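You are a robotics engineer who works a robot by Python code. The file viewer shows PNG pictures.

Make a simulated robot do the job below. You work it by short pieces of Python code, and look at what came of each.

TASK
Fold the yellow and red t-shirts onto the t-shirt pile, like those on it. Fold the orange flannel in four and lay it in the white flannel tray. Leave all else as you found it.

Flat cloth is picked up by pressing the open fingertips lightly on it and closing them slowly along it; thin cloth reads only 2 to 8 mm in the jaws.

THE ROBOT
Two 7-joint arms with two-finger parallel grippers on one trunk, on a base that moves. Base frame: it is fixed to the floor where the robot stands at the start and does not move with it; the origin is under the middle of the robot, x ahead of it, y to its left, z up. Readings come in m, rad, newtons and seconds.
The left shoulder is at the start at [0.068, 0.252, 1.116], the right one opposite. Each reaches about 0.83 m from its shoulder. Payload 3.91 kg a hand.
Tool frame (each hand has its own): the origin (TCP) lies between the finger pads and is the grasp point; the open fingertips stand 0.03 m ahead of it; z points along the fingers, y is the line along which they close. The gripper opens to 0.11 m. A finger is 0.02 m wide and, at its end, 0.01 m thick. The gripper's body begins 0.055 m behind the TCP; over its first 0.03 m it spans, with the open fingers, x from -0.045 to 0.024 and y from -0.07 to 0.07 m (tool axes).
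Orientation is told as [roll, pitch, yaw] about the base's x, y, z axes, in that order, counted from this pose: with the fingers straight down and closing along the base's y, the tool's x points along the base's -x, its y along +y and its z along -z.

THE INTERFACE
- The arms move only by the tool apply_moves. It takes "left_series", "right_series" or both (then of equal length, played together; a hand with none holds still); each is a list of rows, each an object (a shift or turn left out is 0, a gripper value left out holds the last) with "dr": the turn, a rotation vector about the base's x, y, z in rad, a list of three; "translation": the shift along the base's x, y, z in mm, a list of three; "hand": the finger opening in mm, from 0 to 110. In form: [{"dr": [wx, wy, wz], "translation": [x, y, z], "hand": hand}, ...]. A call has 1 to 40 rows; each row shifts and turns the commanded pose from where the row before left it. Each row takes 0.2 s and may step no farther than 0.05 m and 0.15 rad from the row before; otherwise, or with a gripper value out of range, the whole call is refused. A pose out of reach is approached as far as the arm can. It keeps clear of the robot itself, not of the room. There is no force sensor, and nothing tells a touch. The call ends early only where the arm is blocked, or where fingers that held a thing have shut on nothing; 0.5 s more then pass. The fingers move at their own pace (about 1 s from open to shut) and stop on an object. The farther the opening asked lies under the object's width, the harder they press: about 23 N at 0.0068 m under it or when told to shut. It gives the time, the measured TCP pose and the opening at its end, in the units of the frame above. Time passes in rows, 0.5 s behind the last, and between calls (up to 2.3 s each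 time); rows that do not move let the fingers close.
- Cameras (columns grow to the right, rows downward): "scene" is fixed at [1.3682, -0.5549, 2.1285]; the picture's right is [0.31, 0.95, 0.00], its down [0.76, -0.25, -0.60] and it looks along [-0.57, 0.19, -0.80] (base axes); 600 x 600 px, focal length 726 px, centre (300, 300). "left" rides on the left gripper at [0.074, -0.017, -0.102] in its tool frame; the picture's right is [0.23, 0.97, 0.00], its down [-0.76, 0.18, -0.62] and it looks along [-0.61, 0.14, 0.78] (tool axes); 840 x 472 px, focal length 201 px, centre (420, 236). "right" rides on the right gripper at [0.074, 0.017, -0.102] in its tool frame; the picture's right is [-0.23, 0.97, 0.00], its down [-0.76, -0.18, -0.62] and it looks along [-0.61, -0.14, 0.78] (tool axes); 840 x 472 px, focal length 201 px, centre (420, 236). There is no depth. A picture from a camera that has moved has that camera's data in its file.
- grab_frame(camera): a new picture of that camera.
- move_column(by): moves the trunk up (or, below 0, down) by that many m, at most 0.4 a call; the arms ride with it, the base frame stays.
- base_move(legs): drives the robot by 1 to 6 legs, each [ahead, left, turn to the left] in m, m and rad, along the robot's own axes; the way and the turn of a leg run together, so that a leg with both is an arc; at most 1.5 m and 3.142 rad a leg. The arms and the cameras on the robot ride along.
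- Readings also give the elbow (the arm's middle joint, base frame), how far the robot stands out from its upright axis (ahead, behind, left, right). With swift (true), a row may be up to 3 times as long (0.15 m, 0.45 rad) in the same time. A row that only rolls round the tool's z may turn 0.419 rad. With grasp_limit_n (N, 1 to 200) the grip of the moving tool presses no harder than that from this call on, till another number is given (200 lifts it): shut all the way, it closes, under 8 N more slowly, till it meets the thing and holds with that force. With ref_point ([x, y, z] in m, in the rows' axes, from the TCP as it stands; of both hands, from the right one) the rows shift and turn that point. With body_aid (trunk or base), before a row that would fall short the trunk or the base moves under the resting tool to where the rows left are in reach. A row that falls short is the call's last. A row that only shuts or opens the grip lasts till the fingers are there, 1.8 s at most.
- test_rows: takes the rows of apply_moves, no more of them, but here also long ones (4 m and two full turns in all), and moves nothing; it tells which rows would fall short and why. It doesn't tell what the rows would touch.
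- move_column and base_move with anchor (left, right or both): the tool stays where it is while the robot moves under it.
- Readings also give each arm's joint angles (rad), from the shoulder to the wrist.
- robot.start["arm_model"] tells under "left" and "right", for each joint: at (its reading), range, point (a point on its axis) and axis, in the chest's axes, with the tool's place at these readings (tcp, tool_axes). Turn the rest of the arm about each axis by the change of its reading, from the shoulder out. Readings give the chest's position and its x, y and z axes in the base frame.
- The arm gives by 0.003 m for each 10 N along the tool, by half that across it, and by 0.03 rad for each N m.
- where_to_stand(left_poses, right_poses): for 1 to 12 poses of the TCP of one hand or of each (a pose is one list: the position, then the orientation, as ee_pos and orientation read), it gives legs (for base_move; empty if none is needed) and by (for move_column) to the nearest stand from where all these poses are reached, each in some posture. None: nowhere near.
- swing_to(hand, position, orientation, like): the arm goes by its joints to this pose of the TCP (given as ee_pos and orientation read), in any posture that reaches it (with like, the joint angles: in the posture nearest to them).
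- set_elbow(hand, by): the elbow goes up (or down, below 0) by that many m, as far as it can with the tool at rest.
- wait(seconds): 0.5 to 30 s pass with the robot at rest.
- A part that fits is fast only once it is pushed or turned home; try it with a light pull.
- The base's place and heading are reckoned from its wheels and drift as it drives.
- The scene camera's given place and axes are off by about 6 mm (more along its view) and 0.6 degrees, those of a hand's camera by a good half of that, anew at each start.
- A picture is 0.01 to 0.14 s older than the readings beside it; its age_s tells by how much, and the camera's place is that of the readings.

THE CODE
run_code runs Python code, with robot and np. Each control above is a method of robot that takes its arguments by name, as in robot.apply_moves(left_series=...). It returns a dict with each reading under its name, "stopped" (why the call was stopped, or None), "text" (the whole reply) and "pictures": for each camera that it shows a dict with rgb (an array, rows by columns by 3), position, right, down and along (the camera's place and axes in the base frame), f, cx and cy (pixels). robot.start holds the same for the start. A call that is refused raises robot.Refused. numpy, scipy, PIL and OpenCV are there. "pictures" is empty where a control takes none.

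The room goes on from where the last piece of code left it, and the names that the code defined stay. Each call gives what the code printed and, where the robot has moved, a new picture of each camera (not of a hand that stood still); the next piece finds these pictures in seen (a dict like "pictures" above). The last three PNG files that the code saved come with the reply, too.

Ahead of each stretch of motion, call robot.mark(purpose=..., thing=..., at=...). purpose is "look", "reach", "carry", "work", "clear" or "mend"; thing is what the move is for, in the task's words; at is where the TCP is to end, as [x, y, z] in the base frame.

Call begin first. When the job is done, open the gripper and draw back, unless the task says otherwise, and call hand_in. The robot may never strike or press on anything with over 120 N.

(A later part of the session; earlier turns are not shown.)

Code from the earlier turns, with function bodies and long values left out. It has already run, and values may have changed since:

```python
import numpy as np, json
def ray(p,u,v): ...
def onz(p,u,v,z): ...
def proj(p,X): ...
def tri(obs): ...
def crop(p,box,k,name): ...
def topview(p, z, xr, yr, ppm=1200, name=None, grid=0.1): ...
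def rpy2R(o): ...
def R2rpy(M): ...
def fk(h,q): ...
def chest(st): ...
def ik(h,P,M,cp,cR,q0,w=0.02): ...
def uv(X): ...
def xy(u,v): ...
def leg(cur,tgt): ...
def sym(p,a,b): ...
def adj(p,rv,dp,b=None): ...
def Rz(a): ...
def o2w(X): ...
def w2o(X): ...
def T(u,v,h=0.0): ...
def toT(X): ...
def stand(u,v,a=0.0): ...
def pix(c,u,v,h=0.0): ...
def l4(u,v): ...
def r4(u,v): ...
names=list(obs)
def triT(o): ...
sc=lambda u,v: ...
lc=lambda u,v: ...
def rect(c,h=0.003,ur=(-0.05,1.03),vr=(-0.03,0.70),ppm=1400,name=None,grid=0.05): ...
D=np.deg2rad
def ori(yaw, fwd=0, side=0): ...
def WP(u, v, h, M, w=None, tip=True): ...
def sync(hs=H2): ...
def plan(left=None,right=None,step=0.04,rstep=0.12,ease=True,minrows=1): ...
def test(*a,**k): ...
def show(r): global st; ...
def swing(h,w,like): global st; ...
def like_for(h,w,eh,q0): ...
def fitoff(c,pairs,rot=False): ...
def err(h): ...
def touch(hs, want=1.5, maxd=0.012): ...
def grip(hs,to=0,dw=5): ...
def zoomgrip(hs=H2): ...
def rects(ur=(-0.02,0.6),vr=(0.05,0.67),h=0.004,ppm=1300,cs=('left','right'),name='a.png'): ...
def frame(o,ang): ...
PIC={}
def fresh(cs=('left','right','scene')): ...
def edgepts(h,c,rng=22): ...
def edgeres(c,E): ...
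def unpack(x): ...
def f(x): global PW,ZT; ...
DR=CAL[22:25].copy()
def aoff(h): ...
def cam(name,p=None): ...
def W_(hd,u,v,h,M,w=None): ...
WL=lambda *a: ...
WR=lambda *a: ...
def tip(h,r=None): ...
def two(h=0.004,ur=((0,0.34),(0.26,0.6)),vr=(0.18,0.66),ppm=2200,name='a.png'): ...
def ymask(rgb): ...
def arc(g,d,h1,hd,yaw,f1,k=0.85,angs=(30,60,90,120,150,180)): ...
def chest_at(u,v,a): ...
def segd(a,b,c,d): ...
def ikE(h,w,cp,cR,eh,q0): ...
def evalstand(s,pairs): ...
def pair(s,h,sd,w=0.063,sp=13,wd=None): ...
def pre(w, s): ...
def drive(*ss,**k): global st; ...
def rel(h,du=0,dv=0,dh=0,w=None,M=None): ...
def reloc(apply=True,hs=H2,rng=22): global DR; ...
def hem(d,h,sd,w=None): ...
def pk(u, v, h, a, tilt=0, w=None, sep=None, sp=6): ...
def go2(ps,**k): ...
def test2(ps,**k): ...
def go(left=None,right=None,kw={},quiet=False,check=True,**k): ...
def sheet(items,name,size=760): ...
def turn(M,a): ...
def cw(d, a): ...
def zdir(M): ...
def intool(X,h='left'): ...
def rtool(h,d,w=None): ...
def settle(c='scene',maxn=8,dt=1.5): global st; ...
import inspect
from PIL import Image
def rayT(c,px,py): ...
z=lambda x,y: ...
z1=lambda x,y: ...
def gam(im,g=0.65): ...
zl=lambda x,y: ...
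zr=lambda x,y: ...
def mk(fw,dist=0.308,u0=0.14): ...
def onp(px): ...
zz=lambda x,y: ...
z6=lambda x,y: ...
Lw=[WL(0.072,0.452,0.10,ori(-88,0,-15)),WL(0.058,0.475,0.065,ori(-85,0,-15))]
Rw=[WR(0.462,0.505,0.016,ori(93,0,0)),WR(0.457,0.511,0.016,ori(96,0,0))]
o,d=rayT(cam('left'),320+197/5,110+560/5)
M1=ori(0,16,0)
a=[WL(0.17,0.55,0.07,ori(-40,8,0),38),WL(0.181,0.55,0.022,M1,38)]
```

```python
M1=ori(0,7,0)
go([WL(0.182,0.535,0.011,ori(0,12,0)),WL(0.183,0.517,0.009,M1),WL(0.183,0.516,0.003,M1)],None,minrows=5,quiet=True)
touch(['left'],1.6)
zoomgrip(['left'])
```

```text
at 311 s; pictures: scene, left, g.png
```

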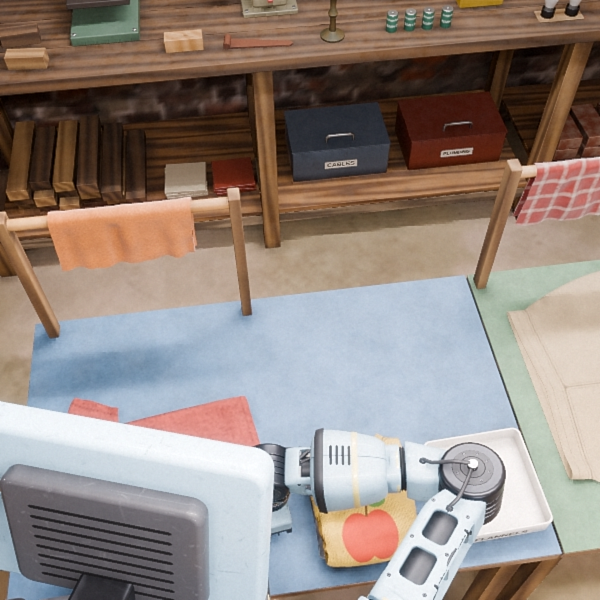

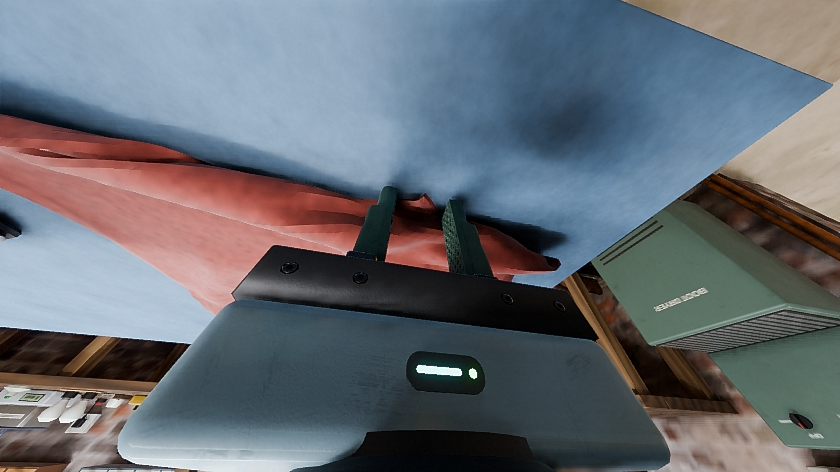

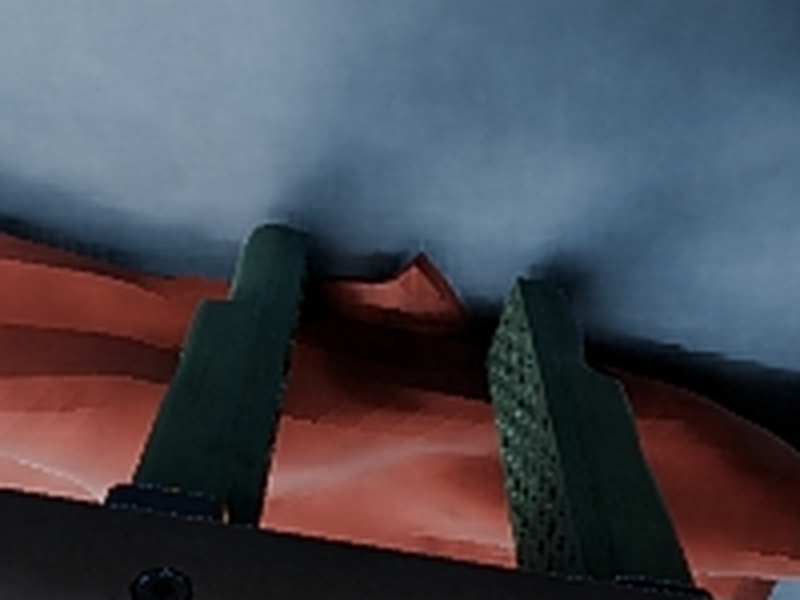

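```python
print(tip('left'),err('left'))
touch(['left'],2.6)
r=grip(['left'])
zoomgrip(['left'])
```

```text
[0.1827 0.5169 0.0047] [ 0.9002 -0.5008  1.6359]
[('left', np.float64(0.0044), array([ 1. , -0.3,  2.6]))]
t 313.9 stopped None
left tip [0.1823 0.5171 0.003 ] err mm [ 1.1 -0.8  1.3] w 0.003 q [1.87, 0.58, -1.63, 2.25, 1.21, -1.56, 1.66] elb [-0.13  0.55  0.24]
right tip [0.4687 0.5109 0.0167] err mm [-0.1 -0.2  0.7] w 0.0048 q [1.98, 0.86, -1.68, 2.25, 1.41, -1.47, -0.27] elb [0.77 0.58 0.27]
base [0.2922 0.9017] 0.023 chest z 1.1255
at 314 s; pictures: scene, left, g.png
```

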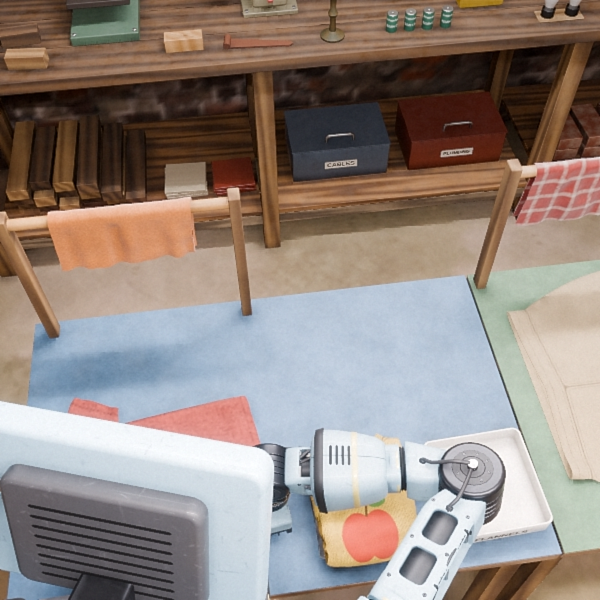

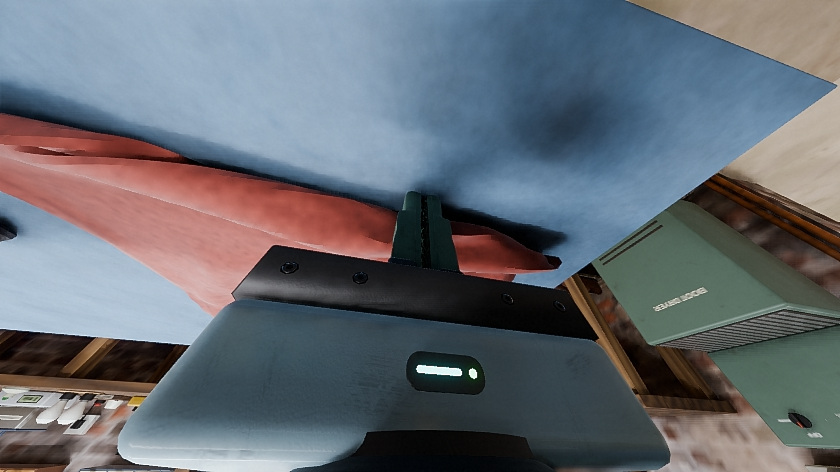

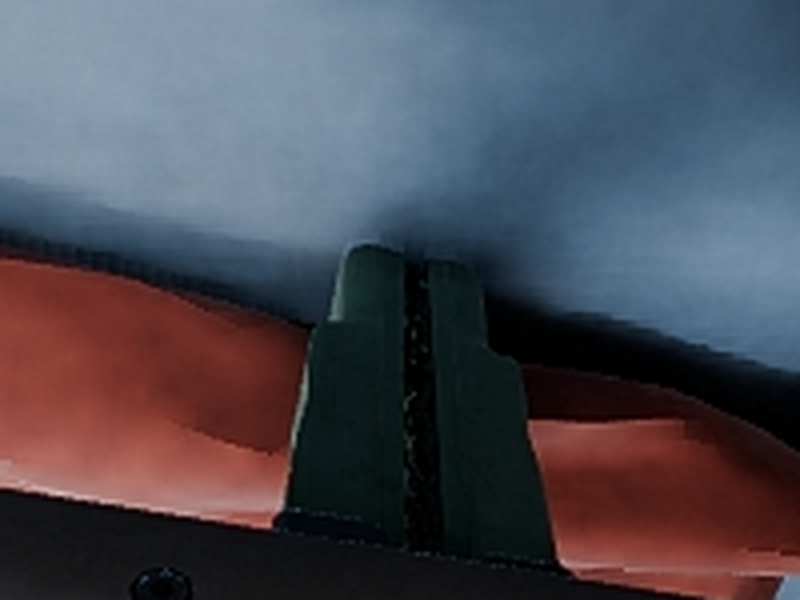

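```python
Lw=[WL(0.181,0.56,0.012,ori(-8,0,0)),WL(0.178,0.62,0.03,ori(-30,-15,0)),WL(0.177,0.672,0.06,ori(-55,-28,0))]
Rw=[WR(0.469,0.518,0.016,ori(97,0,0)),WR(0.47,0.53,0.016,ori(97,0,0)),WR(0.472,0.54,0.016,ori(97,-3,0))]
test(Lw,Rw)
robot.mark(purpose='mend',thing='red t-shirt',at=T(0.177,0.66,0.085).tolist())
go(Lw,Rw,step=0.025)
fresh()
rects(ur=(-0.02,0.6),vr=(0.15,0.72),ppm=1300)
```

```text
rows 11
every row is in reach
t 316.5 stopped None
left tip [0.1765 0.6733 0.0609] err mm [ 1.3 -0.7  0.9] w 0.003 q [1.82, 0.6, -1.48, 2.36, 1.87, -1.59, 0.79] elb [-0.13  0.56  0.23]
right tip [0.4724 0.5398 0.0159] err mm [-0.   0.4 -0.1] w 0.0048 q [1.96, 0.88, -1.68, 2.31, 1.44, -1.48, -0.24] elb [0.77 0.59 0.27]
base [0.2922 0.9017] 0.023 chest z 1.1269
at 317 s; pictures: scene, right, left, a.png
```

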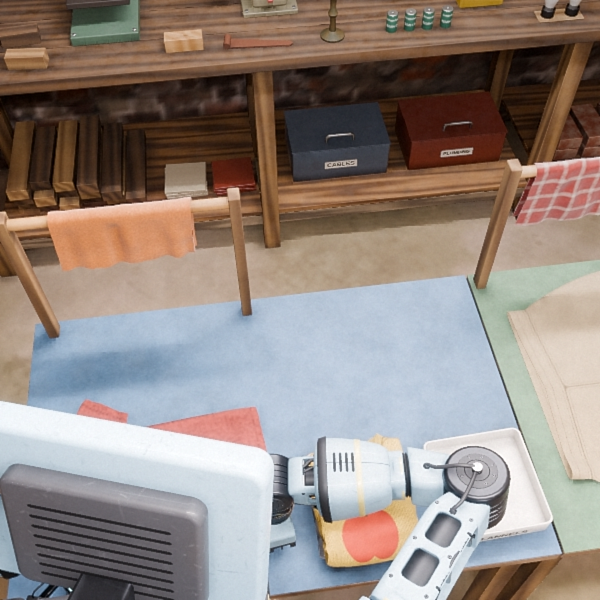

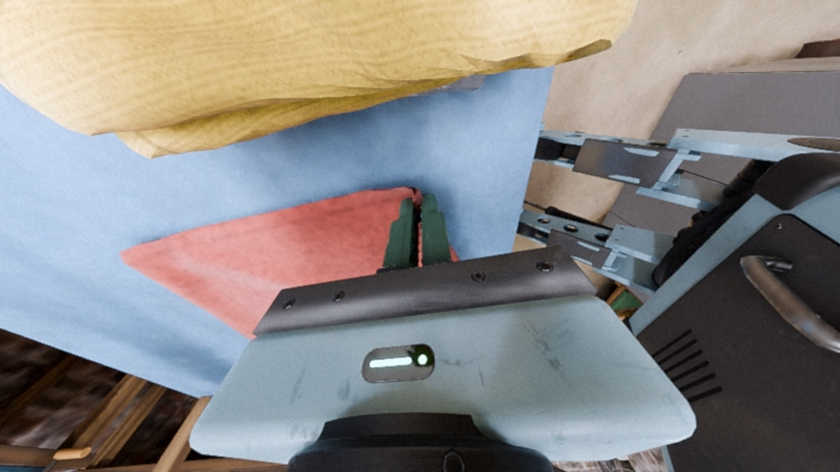

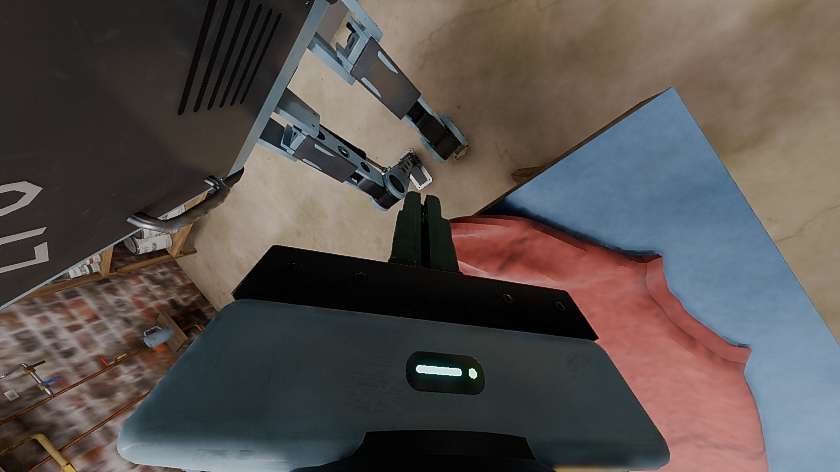

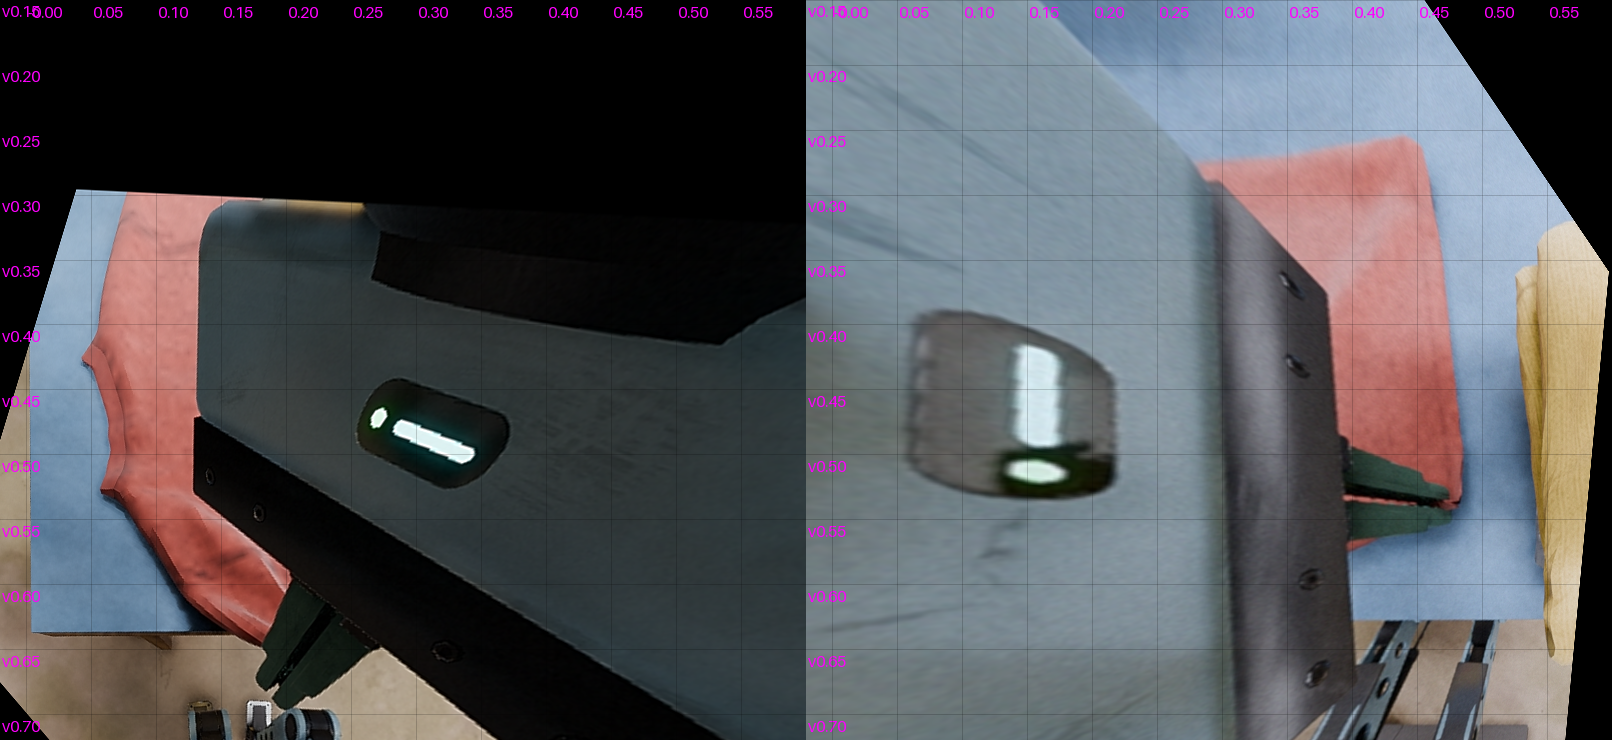

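```python
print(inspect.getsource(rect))
rect(cam('scene'),0.004,(0.0,0.55),(0.15,0.4),2500).save('b.png')
C0=np.array([0.0505,0.4775]);e_=np.array([0.987,-0.16]);n_=np.array([0.16,0.987])
Sh=lambda s,w:C0+s*e_+w*n_
ML=0.088
Lw=[];Rw=[]
for a_ in (60,90,120,150,180):
    c_,s_=np.cos(D(a_)),np.sin(D(a_))
    Lw.append(WL(*Sh(0.105,ML+0.152*c_),0.004+0.016*a_/180+0.84*0.152*s_,ori(-58,-28+6*a_/180,0)))
    Rw.append(WR(*Sh(0.406,ML+0.045*c_),0.004+0.011*a_/180+0.85*0.045*s_,ori(99,-22*a_/180,0)))
test(Lw,Rw)
robot.mark(purpose='work',thing='red t-shirt',at=T(*Sh(0.105,-0.064),0.045).tolist())
go(Lw,Rw,step=0.03)
fresh()
two(h=0.008,ur=((0,0.3),(0.3,0.56)),vr=(0.2,0.64),ppm=2400)
```

```text
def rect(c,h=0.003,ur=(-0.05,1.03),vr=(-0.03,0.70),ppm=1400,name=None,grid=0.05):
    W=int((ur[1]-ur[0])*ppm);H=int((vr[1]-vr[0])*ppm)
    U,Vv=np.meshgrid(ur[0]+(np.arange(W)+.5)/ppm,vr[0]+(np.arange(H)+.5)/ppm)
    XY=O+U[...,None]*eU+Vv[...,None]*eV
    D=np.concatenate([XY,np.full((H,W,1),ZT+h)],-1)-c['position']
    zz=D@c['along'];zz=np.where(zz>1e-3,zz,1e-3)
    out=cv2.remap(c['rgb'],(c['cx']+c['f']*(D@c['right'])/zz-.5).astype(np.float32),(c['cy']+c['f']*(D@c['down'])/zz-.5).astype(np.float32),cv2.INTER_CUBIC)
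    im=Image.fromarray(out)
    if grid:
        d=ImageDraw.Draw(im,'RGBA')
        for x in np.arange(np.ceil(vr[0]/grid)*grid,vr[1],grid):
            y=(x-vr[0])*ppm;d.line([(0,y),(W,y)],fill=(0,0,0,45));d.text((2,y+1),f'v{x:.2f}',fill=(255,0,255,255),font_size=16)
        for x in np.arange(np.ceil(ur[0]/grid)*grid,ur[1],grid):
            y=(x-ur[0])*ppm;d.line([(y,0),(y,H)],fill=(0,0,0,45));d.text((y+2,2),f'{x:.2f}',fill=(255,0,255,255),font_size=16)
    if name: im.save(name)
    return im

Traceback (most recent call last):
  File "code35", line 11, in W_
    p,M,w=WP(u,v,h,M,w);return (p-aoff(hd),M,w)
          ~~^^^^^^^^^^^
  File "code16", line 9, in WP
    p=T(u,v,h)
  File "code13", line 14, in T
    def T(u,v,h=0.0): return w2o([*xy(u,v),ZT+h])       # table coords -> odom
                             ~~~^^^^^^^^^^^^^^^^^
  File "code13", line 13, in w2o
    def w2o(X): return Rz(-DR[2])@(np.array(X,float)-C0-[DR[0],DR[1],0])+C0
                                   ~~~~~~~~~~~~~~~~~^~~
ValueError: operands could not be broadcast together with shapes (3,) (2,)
at 317 s; pictures: b.png
```

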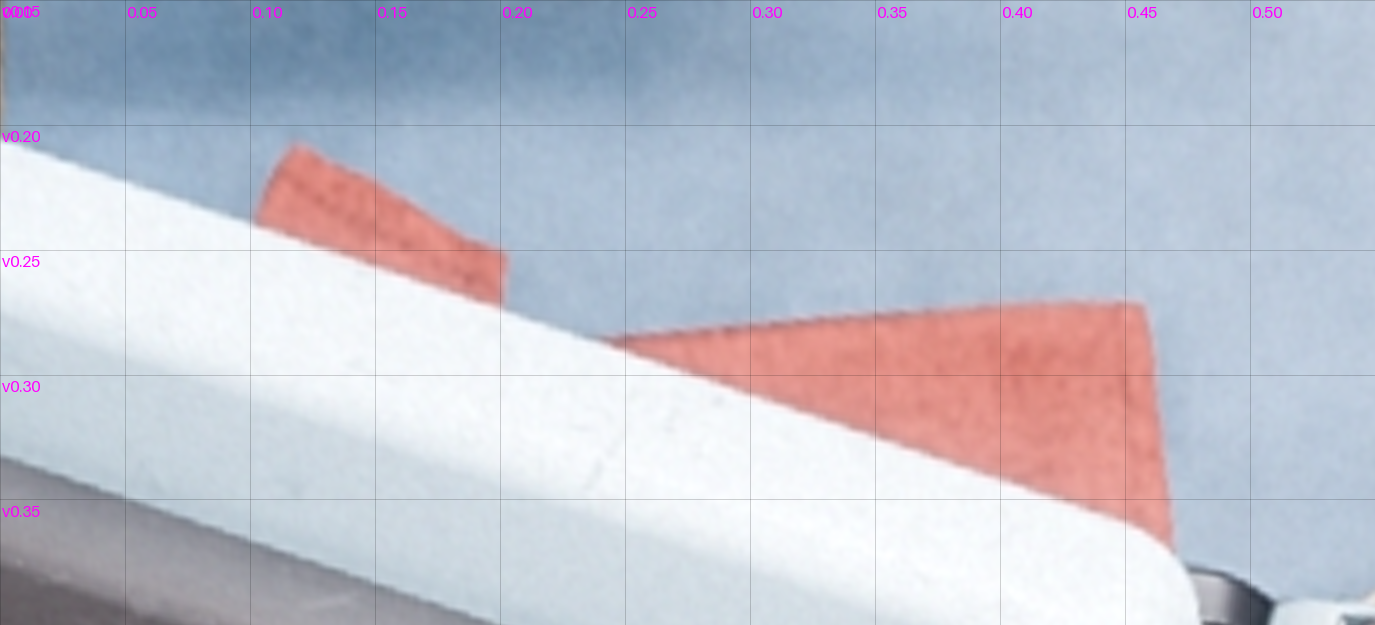

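```python
import linecache
src=''.join(linecache.getlines('code13'));print(src)
print(DR)
used=set()
import types
for k,v in list(globals().items()):
    if isinstance(v,types.FunctionType):
        def names(c):
            s=set(c.co_names)
            for x in c.co_consts:
                if isinstance(x,types.CodeType): s|=names(x)
            return s
        used|={x for x in names(v.__code__) if x in globals() and not callable(globals()[x]) and not isinstance(globals()[x],types.ModuleType)}
print(sorted(used))
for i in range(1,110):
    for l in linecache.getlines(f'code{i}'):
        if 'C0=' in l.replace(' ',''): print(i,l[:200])
```

```text
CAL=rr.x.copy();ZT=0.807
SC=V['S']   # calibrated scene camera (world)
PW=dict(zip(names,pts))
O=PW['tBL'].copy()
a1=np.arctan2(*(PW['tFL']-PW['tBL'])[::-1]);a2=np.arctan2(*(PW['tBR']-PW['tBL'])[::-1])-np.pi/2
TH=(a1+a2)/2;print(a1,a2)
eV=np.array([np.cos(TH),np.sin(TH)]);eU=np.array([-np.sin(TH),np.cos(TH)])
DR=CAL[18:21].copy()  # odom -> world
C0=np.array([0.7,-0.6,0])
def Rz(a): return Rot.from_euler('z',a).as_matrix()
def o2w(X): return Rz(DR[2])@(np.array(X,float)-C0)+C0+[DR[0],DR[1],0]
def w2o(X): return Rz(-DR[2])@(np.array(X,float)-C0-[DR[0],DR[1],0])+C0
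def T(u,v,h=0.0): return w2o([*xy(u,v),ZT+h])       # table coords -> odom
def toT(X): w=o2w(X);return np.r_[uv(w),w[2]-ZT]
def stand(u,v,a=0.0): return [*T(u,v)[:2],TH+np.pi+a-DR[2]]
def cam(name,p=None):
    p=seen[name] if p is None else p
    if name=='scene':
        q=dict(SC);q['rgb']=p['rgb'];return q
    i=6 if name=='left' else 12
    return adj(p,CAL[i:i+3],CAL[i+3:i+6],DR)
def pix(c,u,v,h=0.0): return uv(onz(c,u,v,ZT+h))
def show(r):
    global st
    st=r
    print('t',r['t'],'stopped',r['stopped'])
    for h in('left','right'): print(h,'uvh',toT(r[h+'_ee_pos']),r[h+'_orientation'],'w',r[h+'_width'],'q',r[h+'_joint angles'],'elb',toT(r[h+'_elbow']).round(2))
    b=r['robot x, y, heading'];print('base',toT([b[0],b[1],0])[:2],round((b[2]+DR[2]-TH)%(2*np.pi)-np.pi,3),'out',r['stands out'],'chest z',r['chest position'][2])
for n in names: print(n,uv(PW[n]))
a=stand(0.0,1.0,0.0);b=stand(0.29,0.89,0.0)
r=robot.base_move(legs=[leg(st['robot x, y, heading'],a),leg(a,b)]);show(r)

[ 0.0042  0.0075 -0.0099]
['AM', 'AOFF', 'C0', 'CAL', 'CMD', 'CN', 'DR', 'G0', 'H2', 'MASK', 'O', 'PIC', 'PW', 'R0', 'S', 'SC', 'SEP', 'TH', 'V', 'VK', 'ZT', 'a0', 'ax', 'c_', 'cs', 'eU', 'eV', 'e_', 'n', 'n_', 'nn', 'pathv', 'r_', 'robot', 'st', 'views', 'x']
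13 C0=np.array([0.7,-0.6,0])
at 317 s; pictures: none, as the robot has not moved
```

```python
C0=np.array([0.7,-0.6,0]);print(tip('left'),tip('right'))
assert np.allclose(tip('left'),[0.1765,0.6733,0.0609],atol=0.002)
SC0=np.array([0.0505,0.4775])
Sh=lambda s,w:SC0+s*e_+w*n_
Lw=[];Rw=[]
for a_ in (60,90,120,150,180):
    co,si=np.cos(D(a_)),np.sin(D(a_))
    Lw.append(WL(*Sh(0.105,ML+0.152*co),0.004+0.016*a_/180+0.84*0.152*si,ori(-58,-28+6*a_/180,0)))
    Rw.append(WR(*Sh(0.406,ML+0.044*co),0.004+0.011*a_/180+0.85*0.044*si,ori(99,-22*a_/180,0)))
test(Lw,Rw)
robot.mark(purpose='work',thing='red t-shirt',at=T(*Sh(0.105,-0.064),0.045).tolist())
go(Lw,Rw,step=0.03)
fresh()
two(h=0.008,ur=((0,0.3),(0.3,0.56)),vr=(0.2,0.64),ppm=2400)
```

```text
[0.1765 0.6733 0.0609] [0.4724 0.5398 0.0159]
rows 11
every row is in reach
t 319.9 stopped None
left tip [0.1437 0.3988 0.0202] err mm [ 1.2 -0.4  0.2] w 0.003 q [1.95, 0.44, -1.6, 1.38, 1.79, -1.7, -0.08] elb [-0.08  0.53  0.26]
right tip [0.4589 0.4553 0.0153] err mm [-0.6  0.8  0.3] w 0.0046 q [1.95, 0.65, -1.64, 1.69, 1.8, -1.63, -0.67] elb [0.71 0.54 0.26]
base [0.2922 0.9017] 0.023 chest z 1.1258
at 320 s; pictures: scene, right, left, a.png
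```

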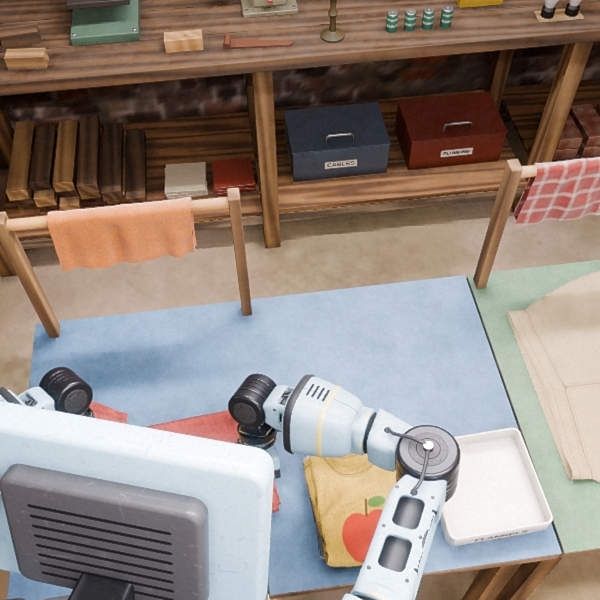

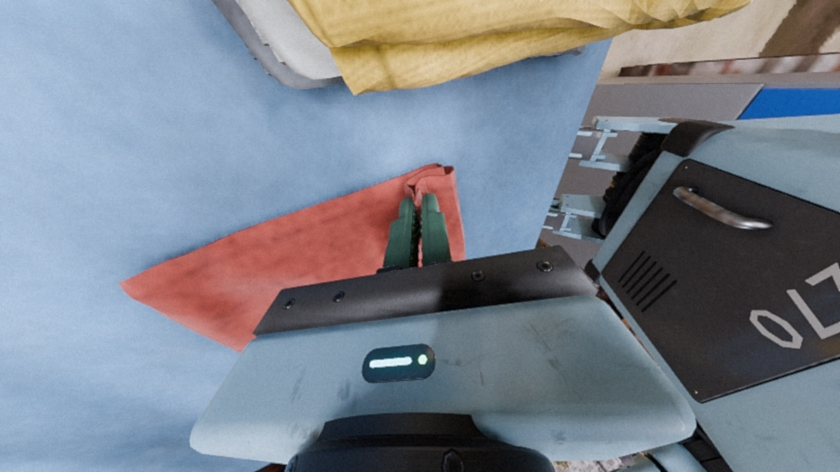

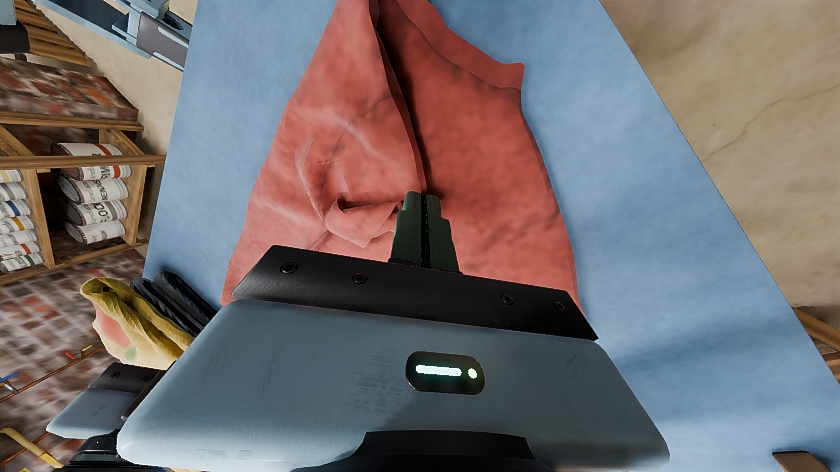

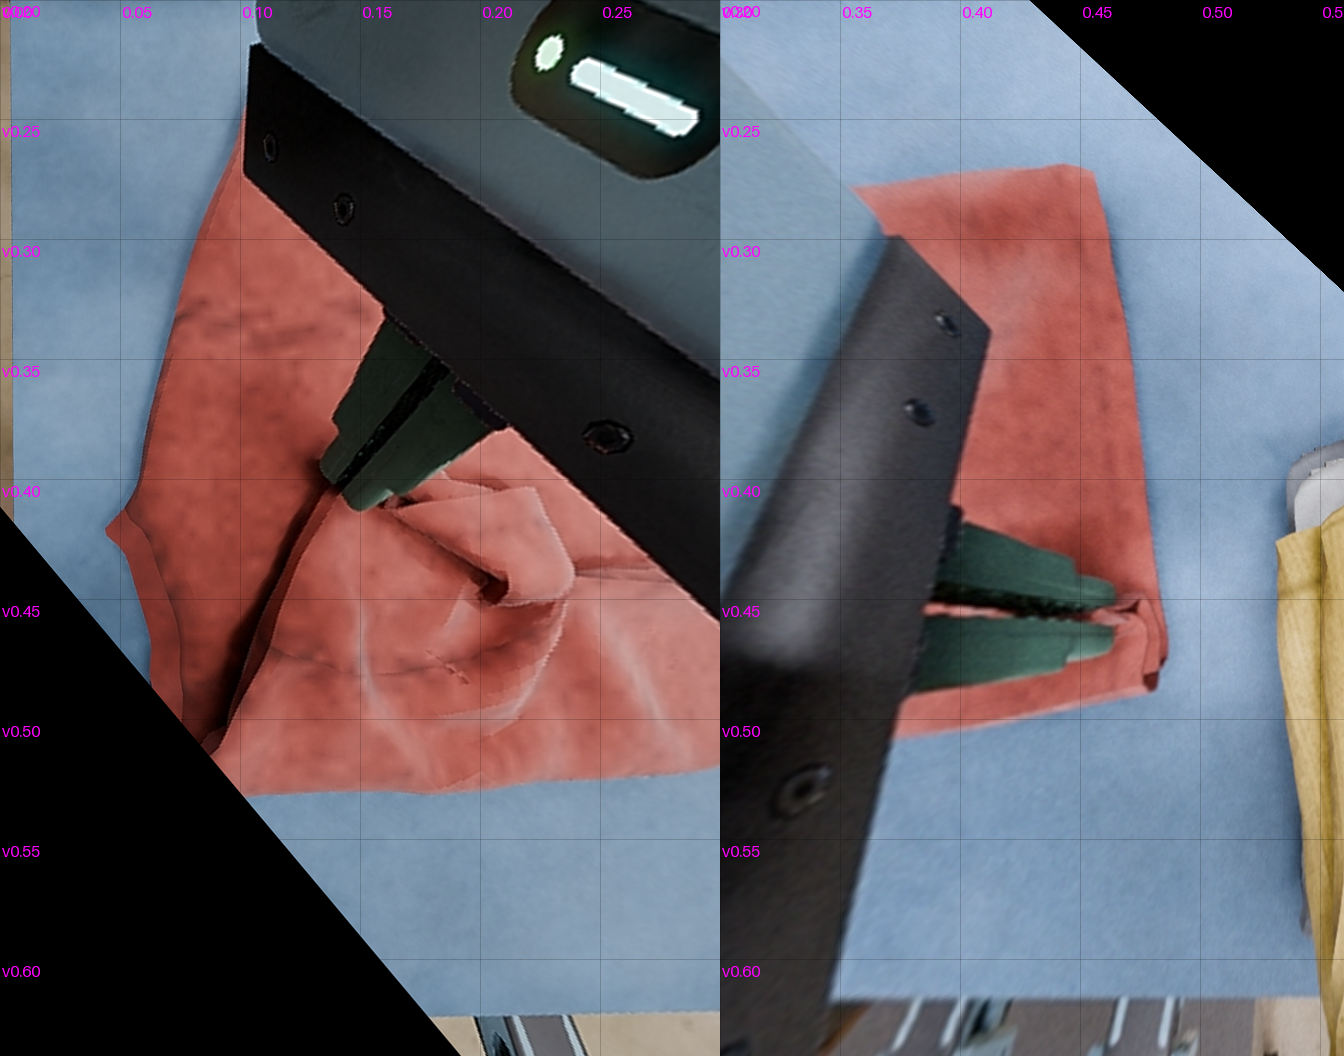

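```python
Lw=[WL(*Sh(0.104,-0.035),0.065,ori(-40,-25,0)),WL(*Sh(0.102,-0.012),0.07,ori(-20,-27,0)),WL(*Sh(0.100,-0.030),0.024,ori(0,-28,0))]
test(Lw,None)
robot.mark(purpose='work',thing='red t-shirt',at=T(*Sh(0.1,-0.04),0.05).tolist())
go(Lw,None,step=0.025)
fresh()
rect(cam('left'),0.008,(0,0.4),(0.3,0.64),3000).save('a.png')
```

```text
rows 10
every row is in reach
t 322.3 stopped None
left tip [0.1445 0.4339 0.0243] err mm [ 2.  -0.3  0.3] w 0.0028 q [1.98, 0.46, -1.68, 1.44, 1.92, -1.7, 0.96] elb [-0.09  0.53  0.27]
right tip [0.4591 0.4552 0.0156] err mm [-0.6  1.   0.6] w 0.0046 q [1.95, 0.65, -1.64, 1.69, 1.8, -1.63, -0.67] elb [0.71 0.54 0.26]
base [0.2922 0.9017] 0.023 chest z 1.1259
at 322 s; pictures: scene, left, a.png
```

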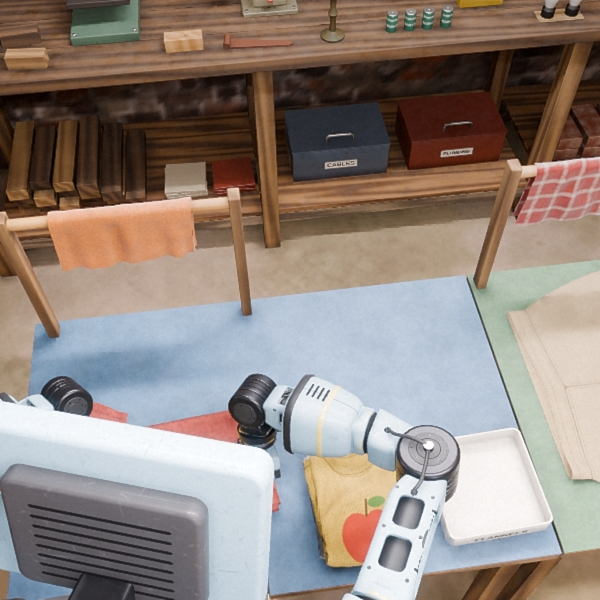

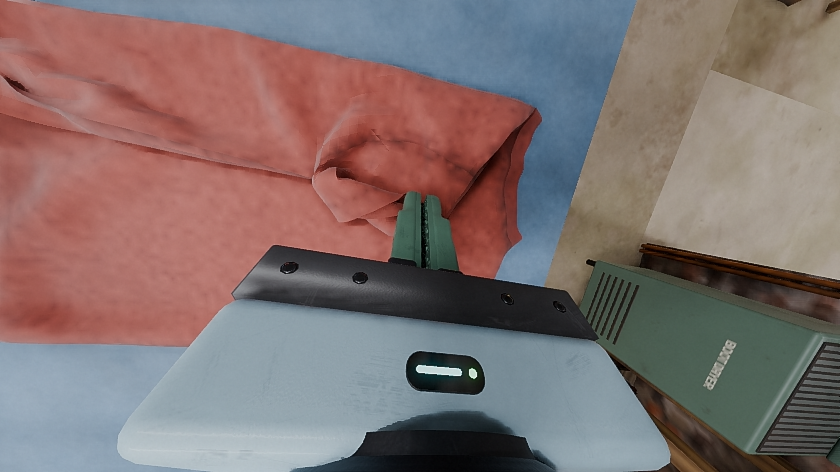

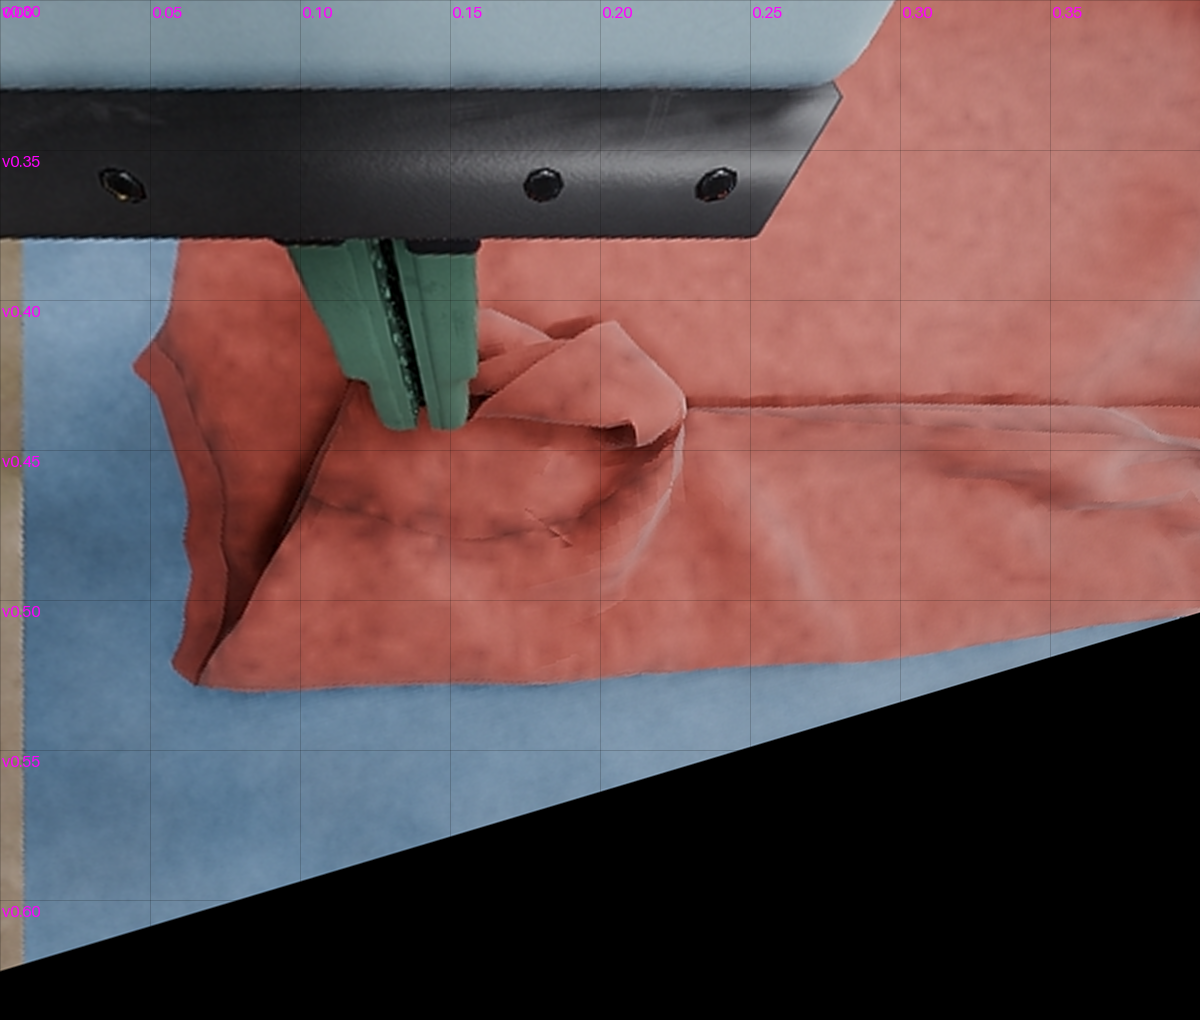

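```python
Lw=[WL(*Sh(0.108,0.03),0.115,ori(0,-28,0)),WL(*Sh(0.116,0.11),0.135,ori(0,-28,0)),WL(*Sh(0.118,0.165),0.105,ori(0,-30,0))]
Rw=[WR(*Sh(0.406,0.052),0.025,ori(99,-18,0)),WR(*Sh(0.406,0.065),0.037,ori(99,-14,0)),WR(*Sh(0.406,0.08),0.041,ori(99,-10,0))]
L2=[WL(*Sh(0.112,0.09),0.13,ori(0,-30,0)),WL(*Sh(0.106,0.025),0.095,ori(0,-32,0)),WL(*Sh(0.103,-0.012),0.04,ori(0,-35,0))]
R2_=[WR(*Sh(0.406,0.068),0.037,ori(99,-14,0)),WR(*Sh(0.406,0.053),0.027,ori(99,-18,0)),WR(*Sh(0.406,0.046),0.015,ori(99,-22,0))]
test(Lw+L2,Rw+R2_)
robot.mark(purpose='mend',thing='red t-shirt',at=T(*Sh(0.103,-0.03),0.065).tolist())
go(Lw+L2,Rw+R2_,step=0.028)
fresh()
rect(cam('left'),0.008,(0,0.4),(0.3,0.64),3000).save('a.png')
```

```text
rows 14
every row is in reach
t 326.5 stopped None
left tip [0.1502 0.4506 0.0397] err mm [ 1.5 -0.1 -0.3] w 0.0028 q [1.99, 0.43, -1.68, 1.41, 2.02, -1.78, 0.98] elb [-0.08  0.53  0.27]
right tip [0.4593 0.4578 0.0159] err mm [0.1 0.8 0.9] w 0.0046 q [1.96, 0.66, -1.65, 1.71, 1.8, -1.62, -0.66] elb [0.71 0.54 0.26]
base [0.2922 0.9017] 0.023 chest z 1.1254
at 327 s; pictures: scene, left, a.png
```

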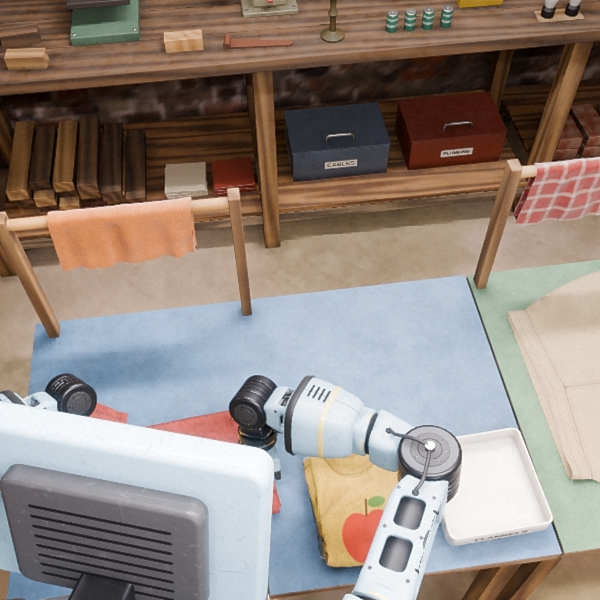

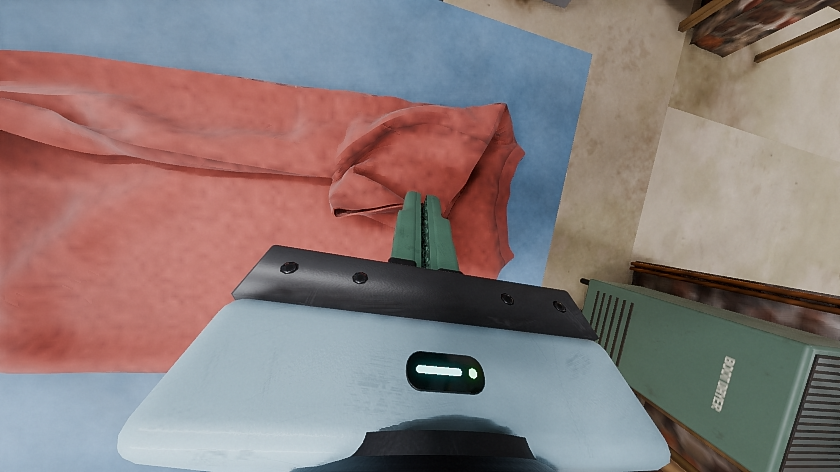

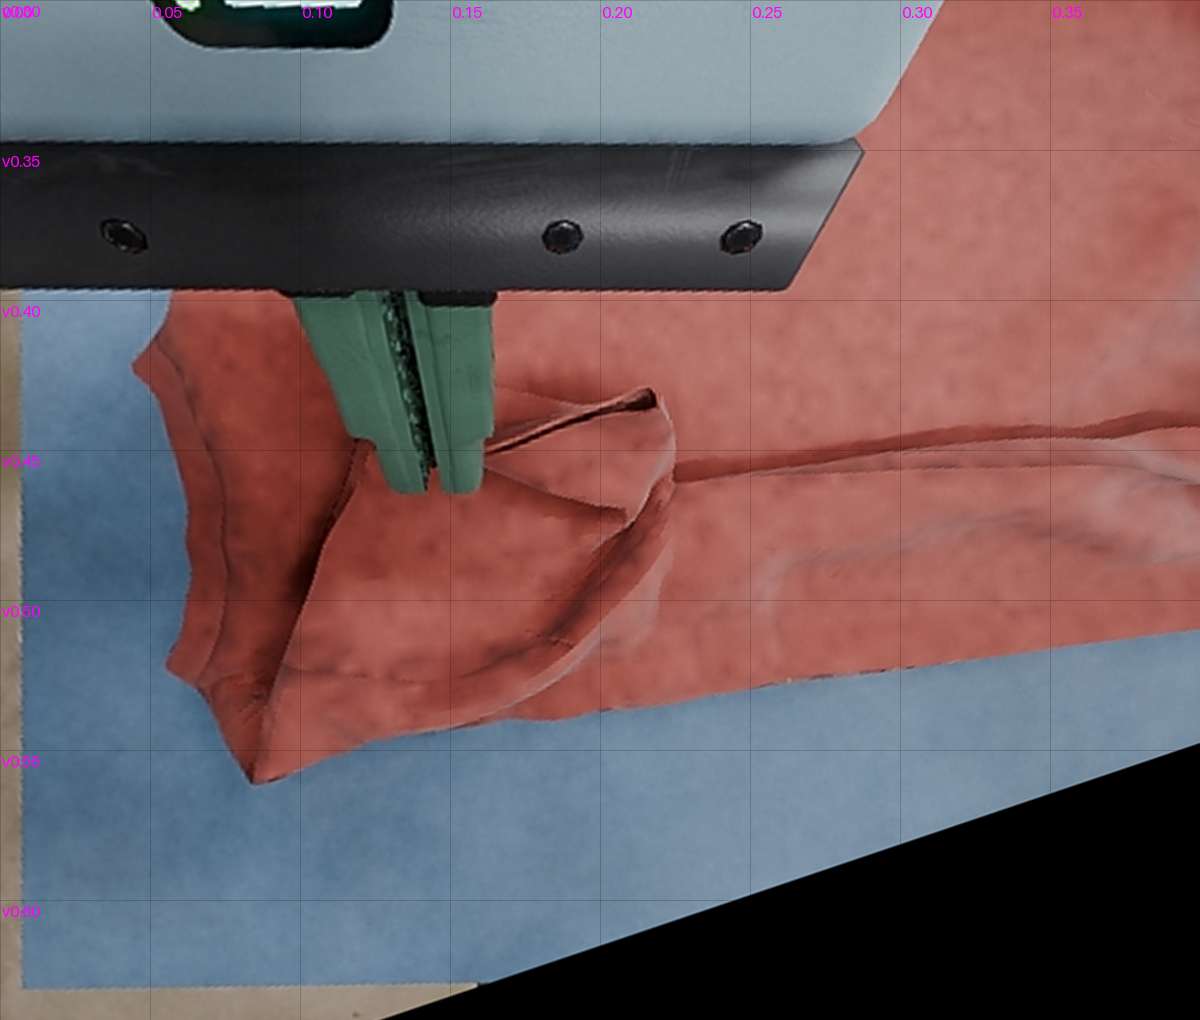

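```python
robot.mark(purpose='work',thing='red t-shirt',at=T(*Sh(0.103,-0.045),0.05).tolist())
go([WL(*Sh(0.103,-0.030),0.028,ori(0,-33,0))],None,minrows=2,quiet=True)
robot.mark(purpose='clear',thing='red t-shirt',at=T(*Sh(0.103,-0.1),0.07).tolist())
go([WL(*Sh(0.103,-0.036),0.025,ori(0,-32,0),13),WL(*Sh(0.103,-0.075),0.02,ori(0,-26,0),16)],[WR(*Sh(0.406,0.042),0.014,ori(99,-22,0),14),WR(*Sh(0.406,0.012),0.014,ori(99,-16,0),24)],minrows=6,quiet=True)
robot.mark(purpose='reach',thing='red t-shirt',at=T(0.122,0.231,0.06).tolist())
Lw=[WL(*Sh(0.1,-0.11),0.06,ori(-20,-15,0),30),WL(0.125,0.28,0.09,ori(-60,-3,0),38),WL(0.122,0.235,0.05,ori(-84,2,0))]
Rw=[WR(*Sh(0.406,-0.01),0.05,ori(99,-10,0),32),WR(0.443,0.33,0.08,ori(97,-2,0),40),WR(0.438,0.298,0.05,ori(95,0,0))]
test(Lw+[WL(0.122,0.231,0.003,ori(-84,2,0))],Rw+[WR(0.438,0.298,0.003,ori(95,0,0))])
go(Lw,Rw,rstep=0.14)
fresh()
two(h=0.005,ur=((0,0.3),(0.3,0.56)),vr=(0.15,0.6),ppm=2400)
```

```text
rows 16
every row is in reach
t 332.9 stopped None
left tip [0.1216 0.2368 0.0507] err mm [ 1.7 -0.6  0.7] w 0.0377 q [2.05, 0.3, -1.63, 0.96, 1.57, -1.48, -0.83] elb [-0.04  0.51  0.29]
right tip [0.4389 0.2976 0.0507] err mm [-0.3  1.1  0.7] w 0.0398 q [2.05, 0.47, -1.63, 1.32, 1.57, -1.51, -0.78] elb [0.66 0.51 0.29]
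base [0.2922 0.9017] 0.023 chest z 1.1261
at 333 s; pictures: scene, right, left, a.png
```

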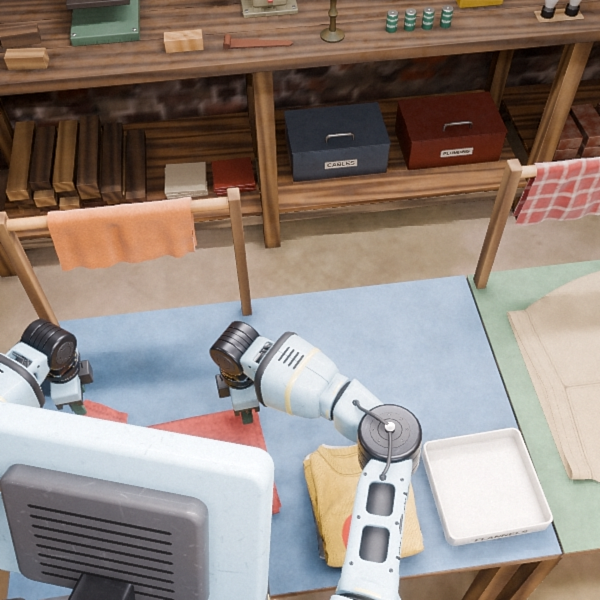

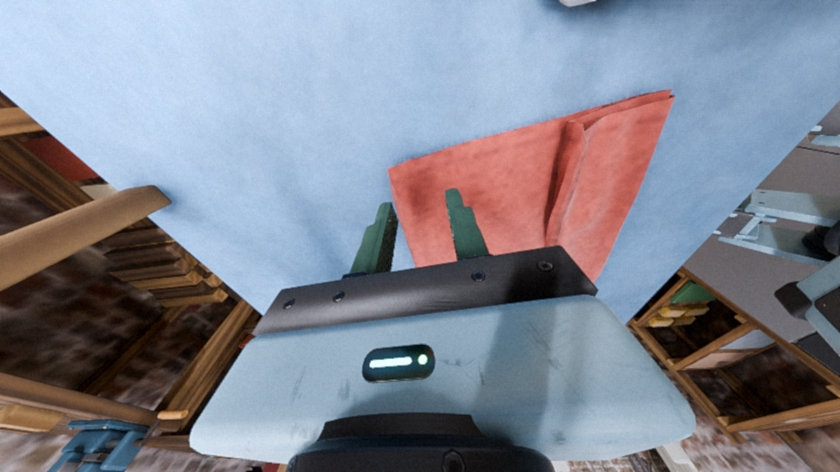

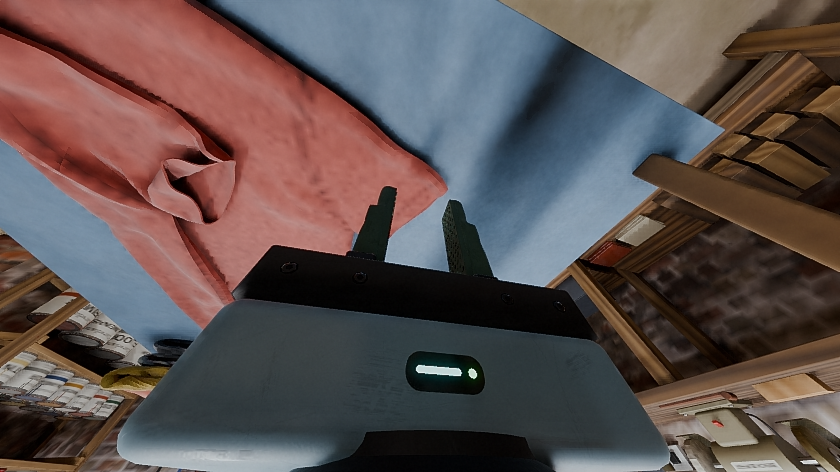

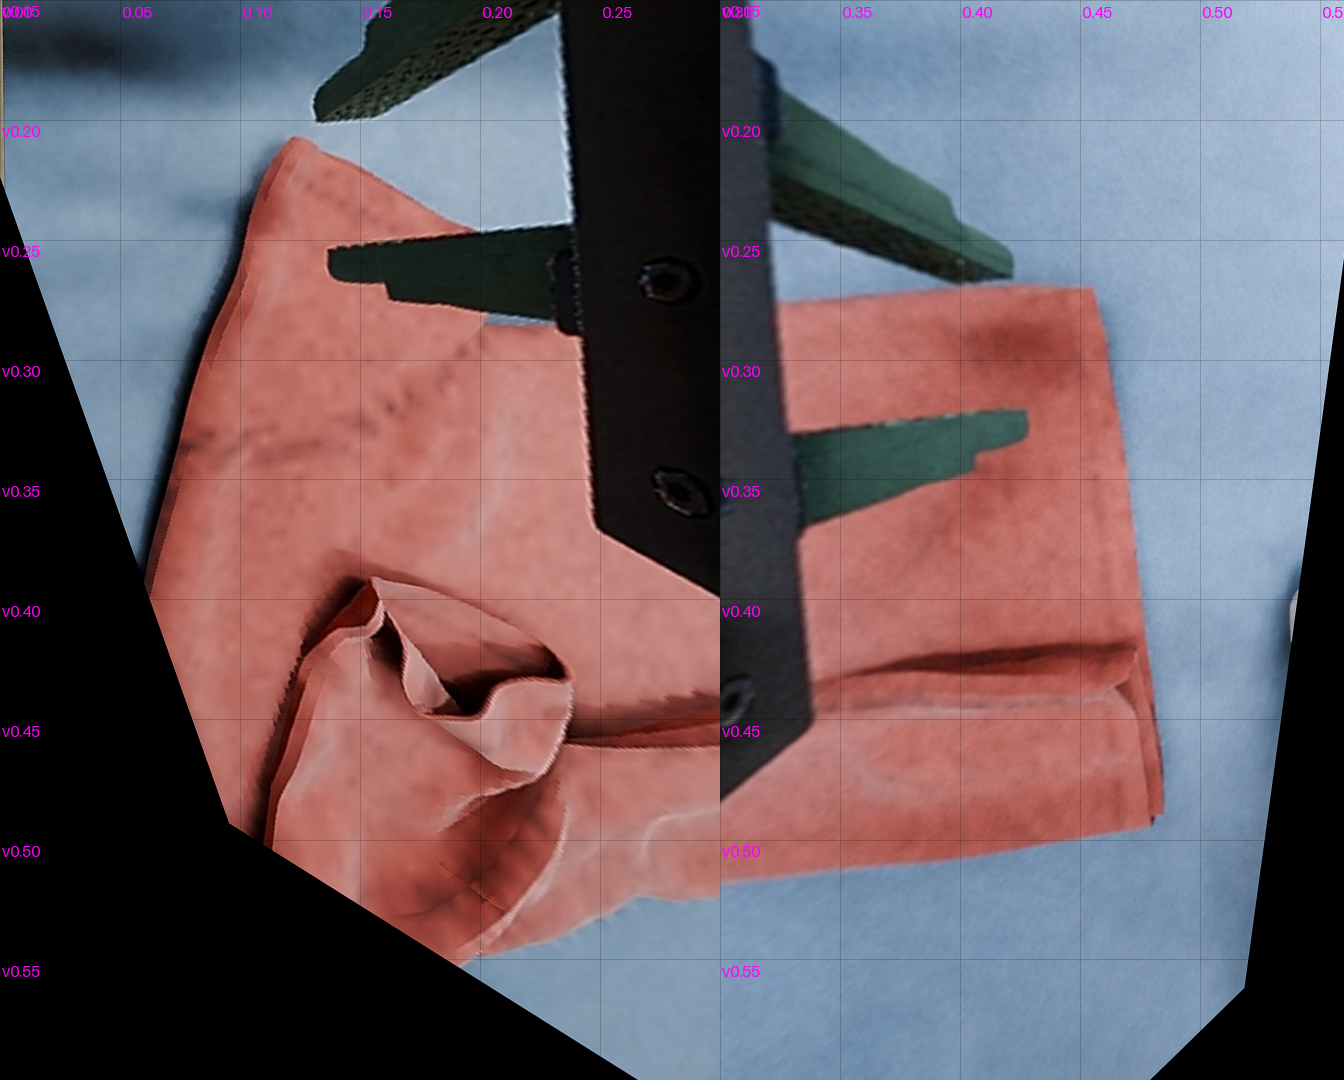

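```python
Ms=ori(-84,-15,0)
robot.mark(purpose='mend',thing='red t-shirt',at=T(0.195,0.39,0.045).tolist())
go([WL(0.16,0.40,0.07,ori(-84,-8,0)),WL(0.183,0.495,0.05,Ms),WL(0.186,0.497,0.02,Ms),WL(0.19,0.45,0.018,Ms),WL(0.194,0.40,0.017,Ms),WL(0.17,0.33,0.05,ori(-84,-5,0)),WL(0.125,0.24,0.045,ori(-84,2,0))],None,step=0.03)
fresh()
two(h=0.005,ur=((0,0.3),(0.3,0.56)),vr=(0.15,0.6),ppm=2400)
```

```text
t 337.4 stopped None
left tip [0.1246 0.2412 0.0448] err mm [ 1.2 -0.7 -0.2] w 0.0377 q [2.05, 0.31, -1.64, 1.0, 1.57, -1.47, -0.8] elb [-0.04  0.51  0.29]
right tip [0.4389 0.2977 0.0508] err mm [-0.2  1.   0.8] w 0.0398 q [2.05, 0.47, -1.63, 1.32, 1.57, -1.51, -0.78] elb [0.66 0.51 0.29]
base [0.2922 0.9017] 0.023 chest z 1.1253
at 337 s; pictures: scene, left, a.png
```

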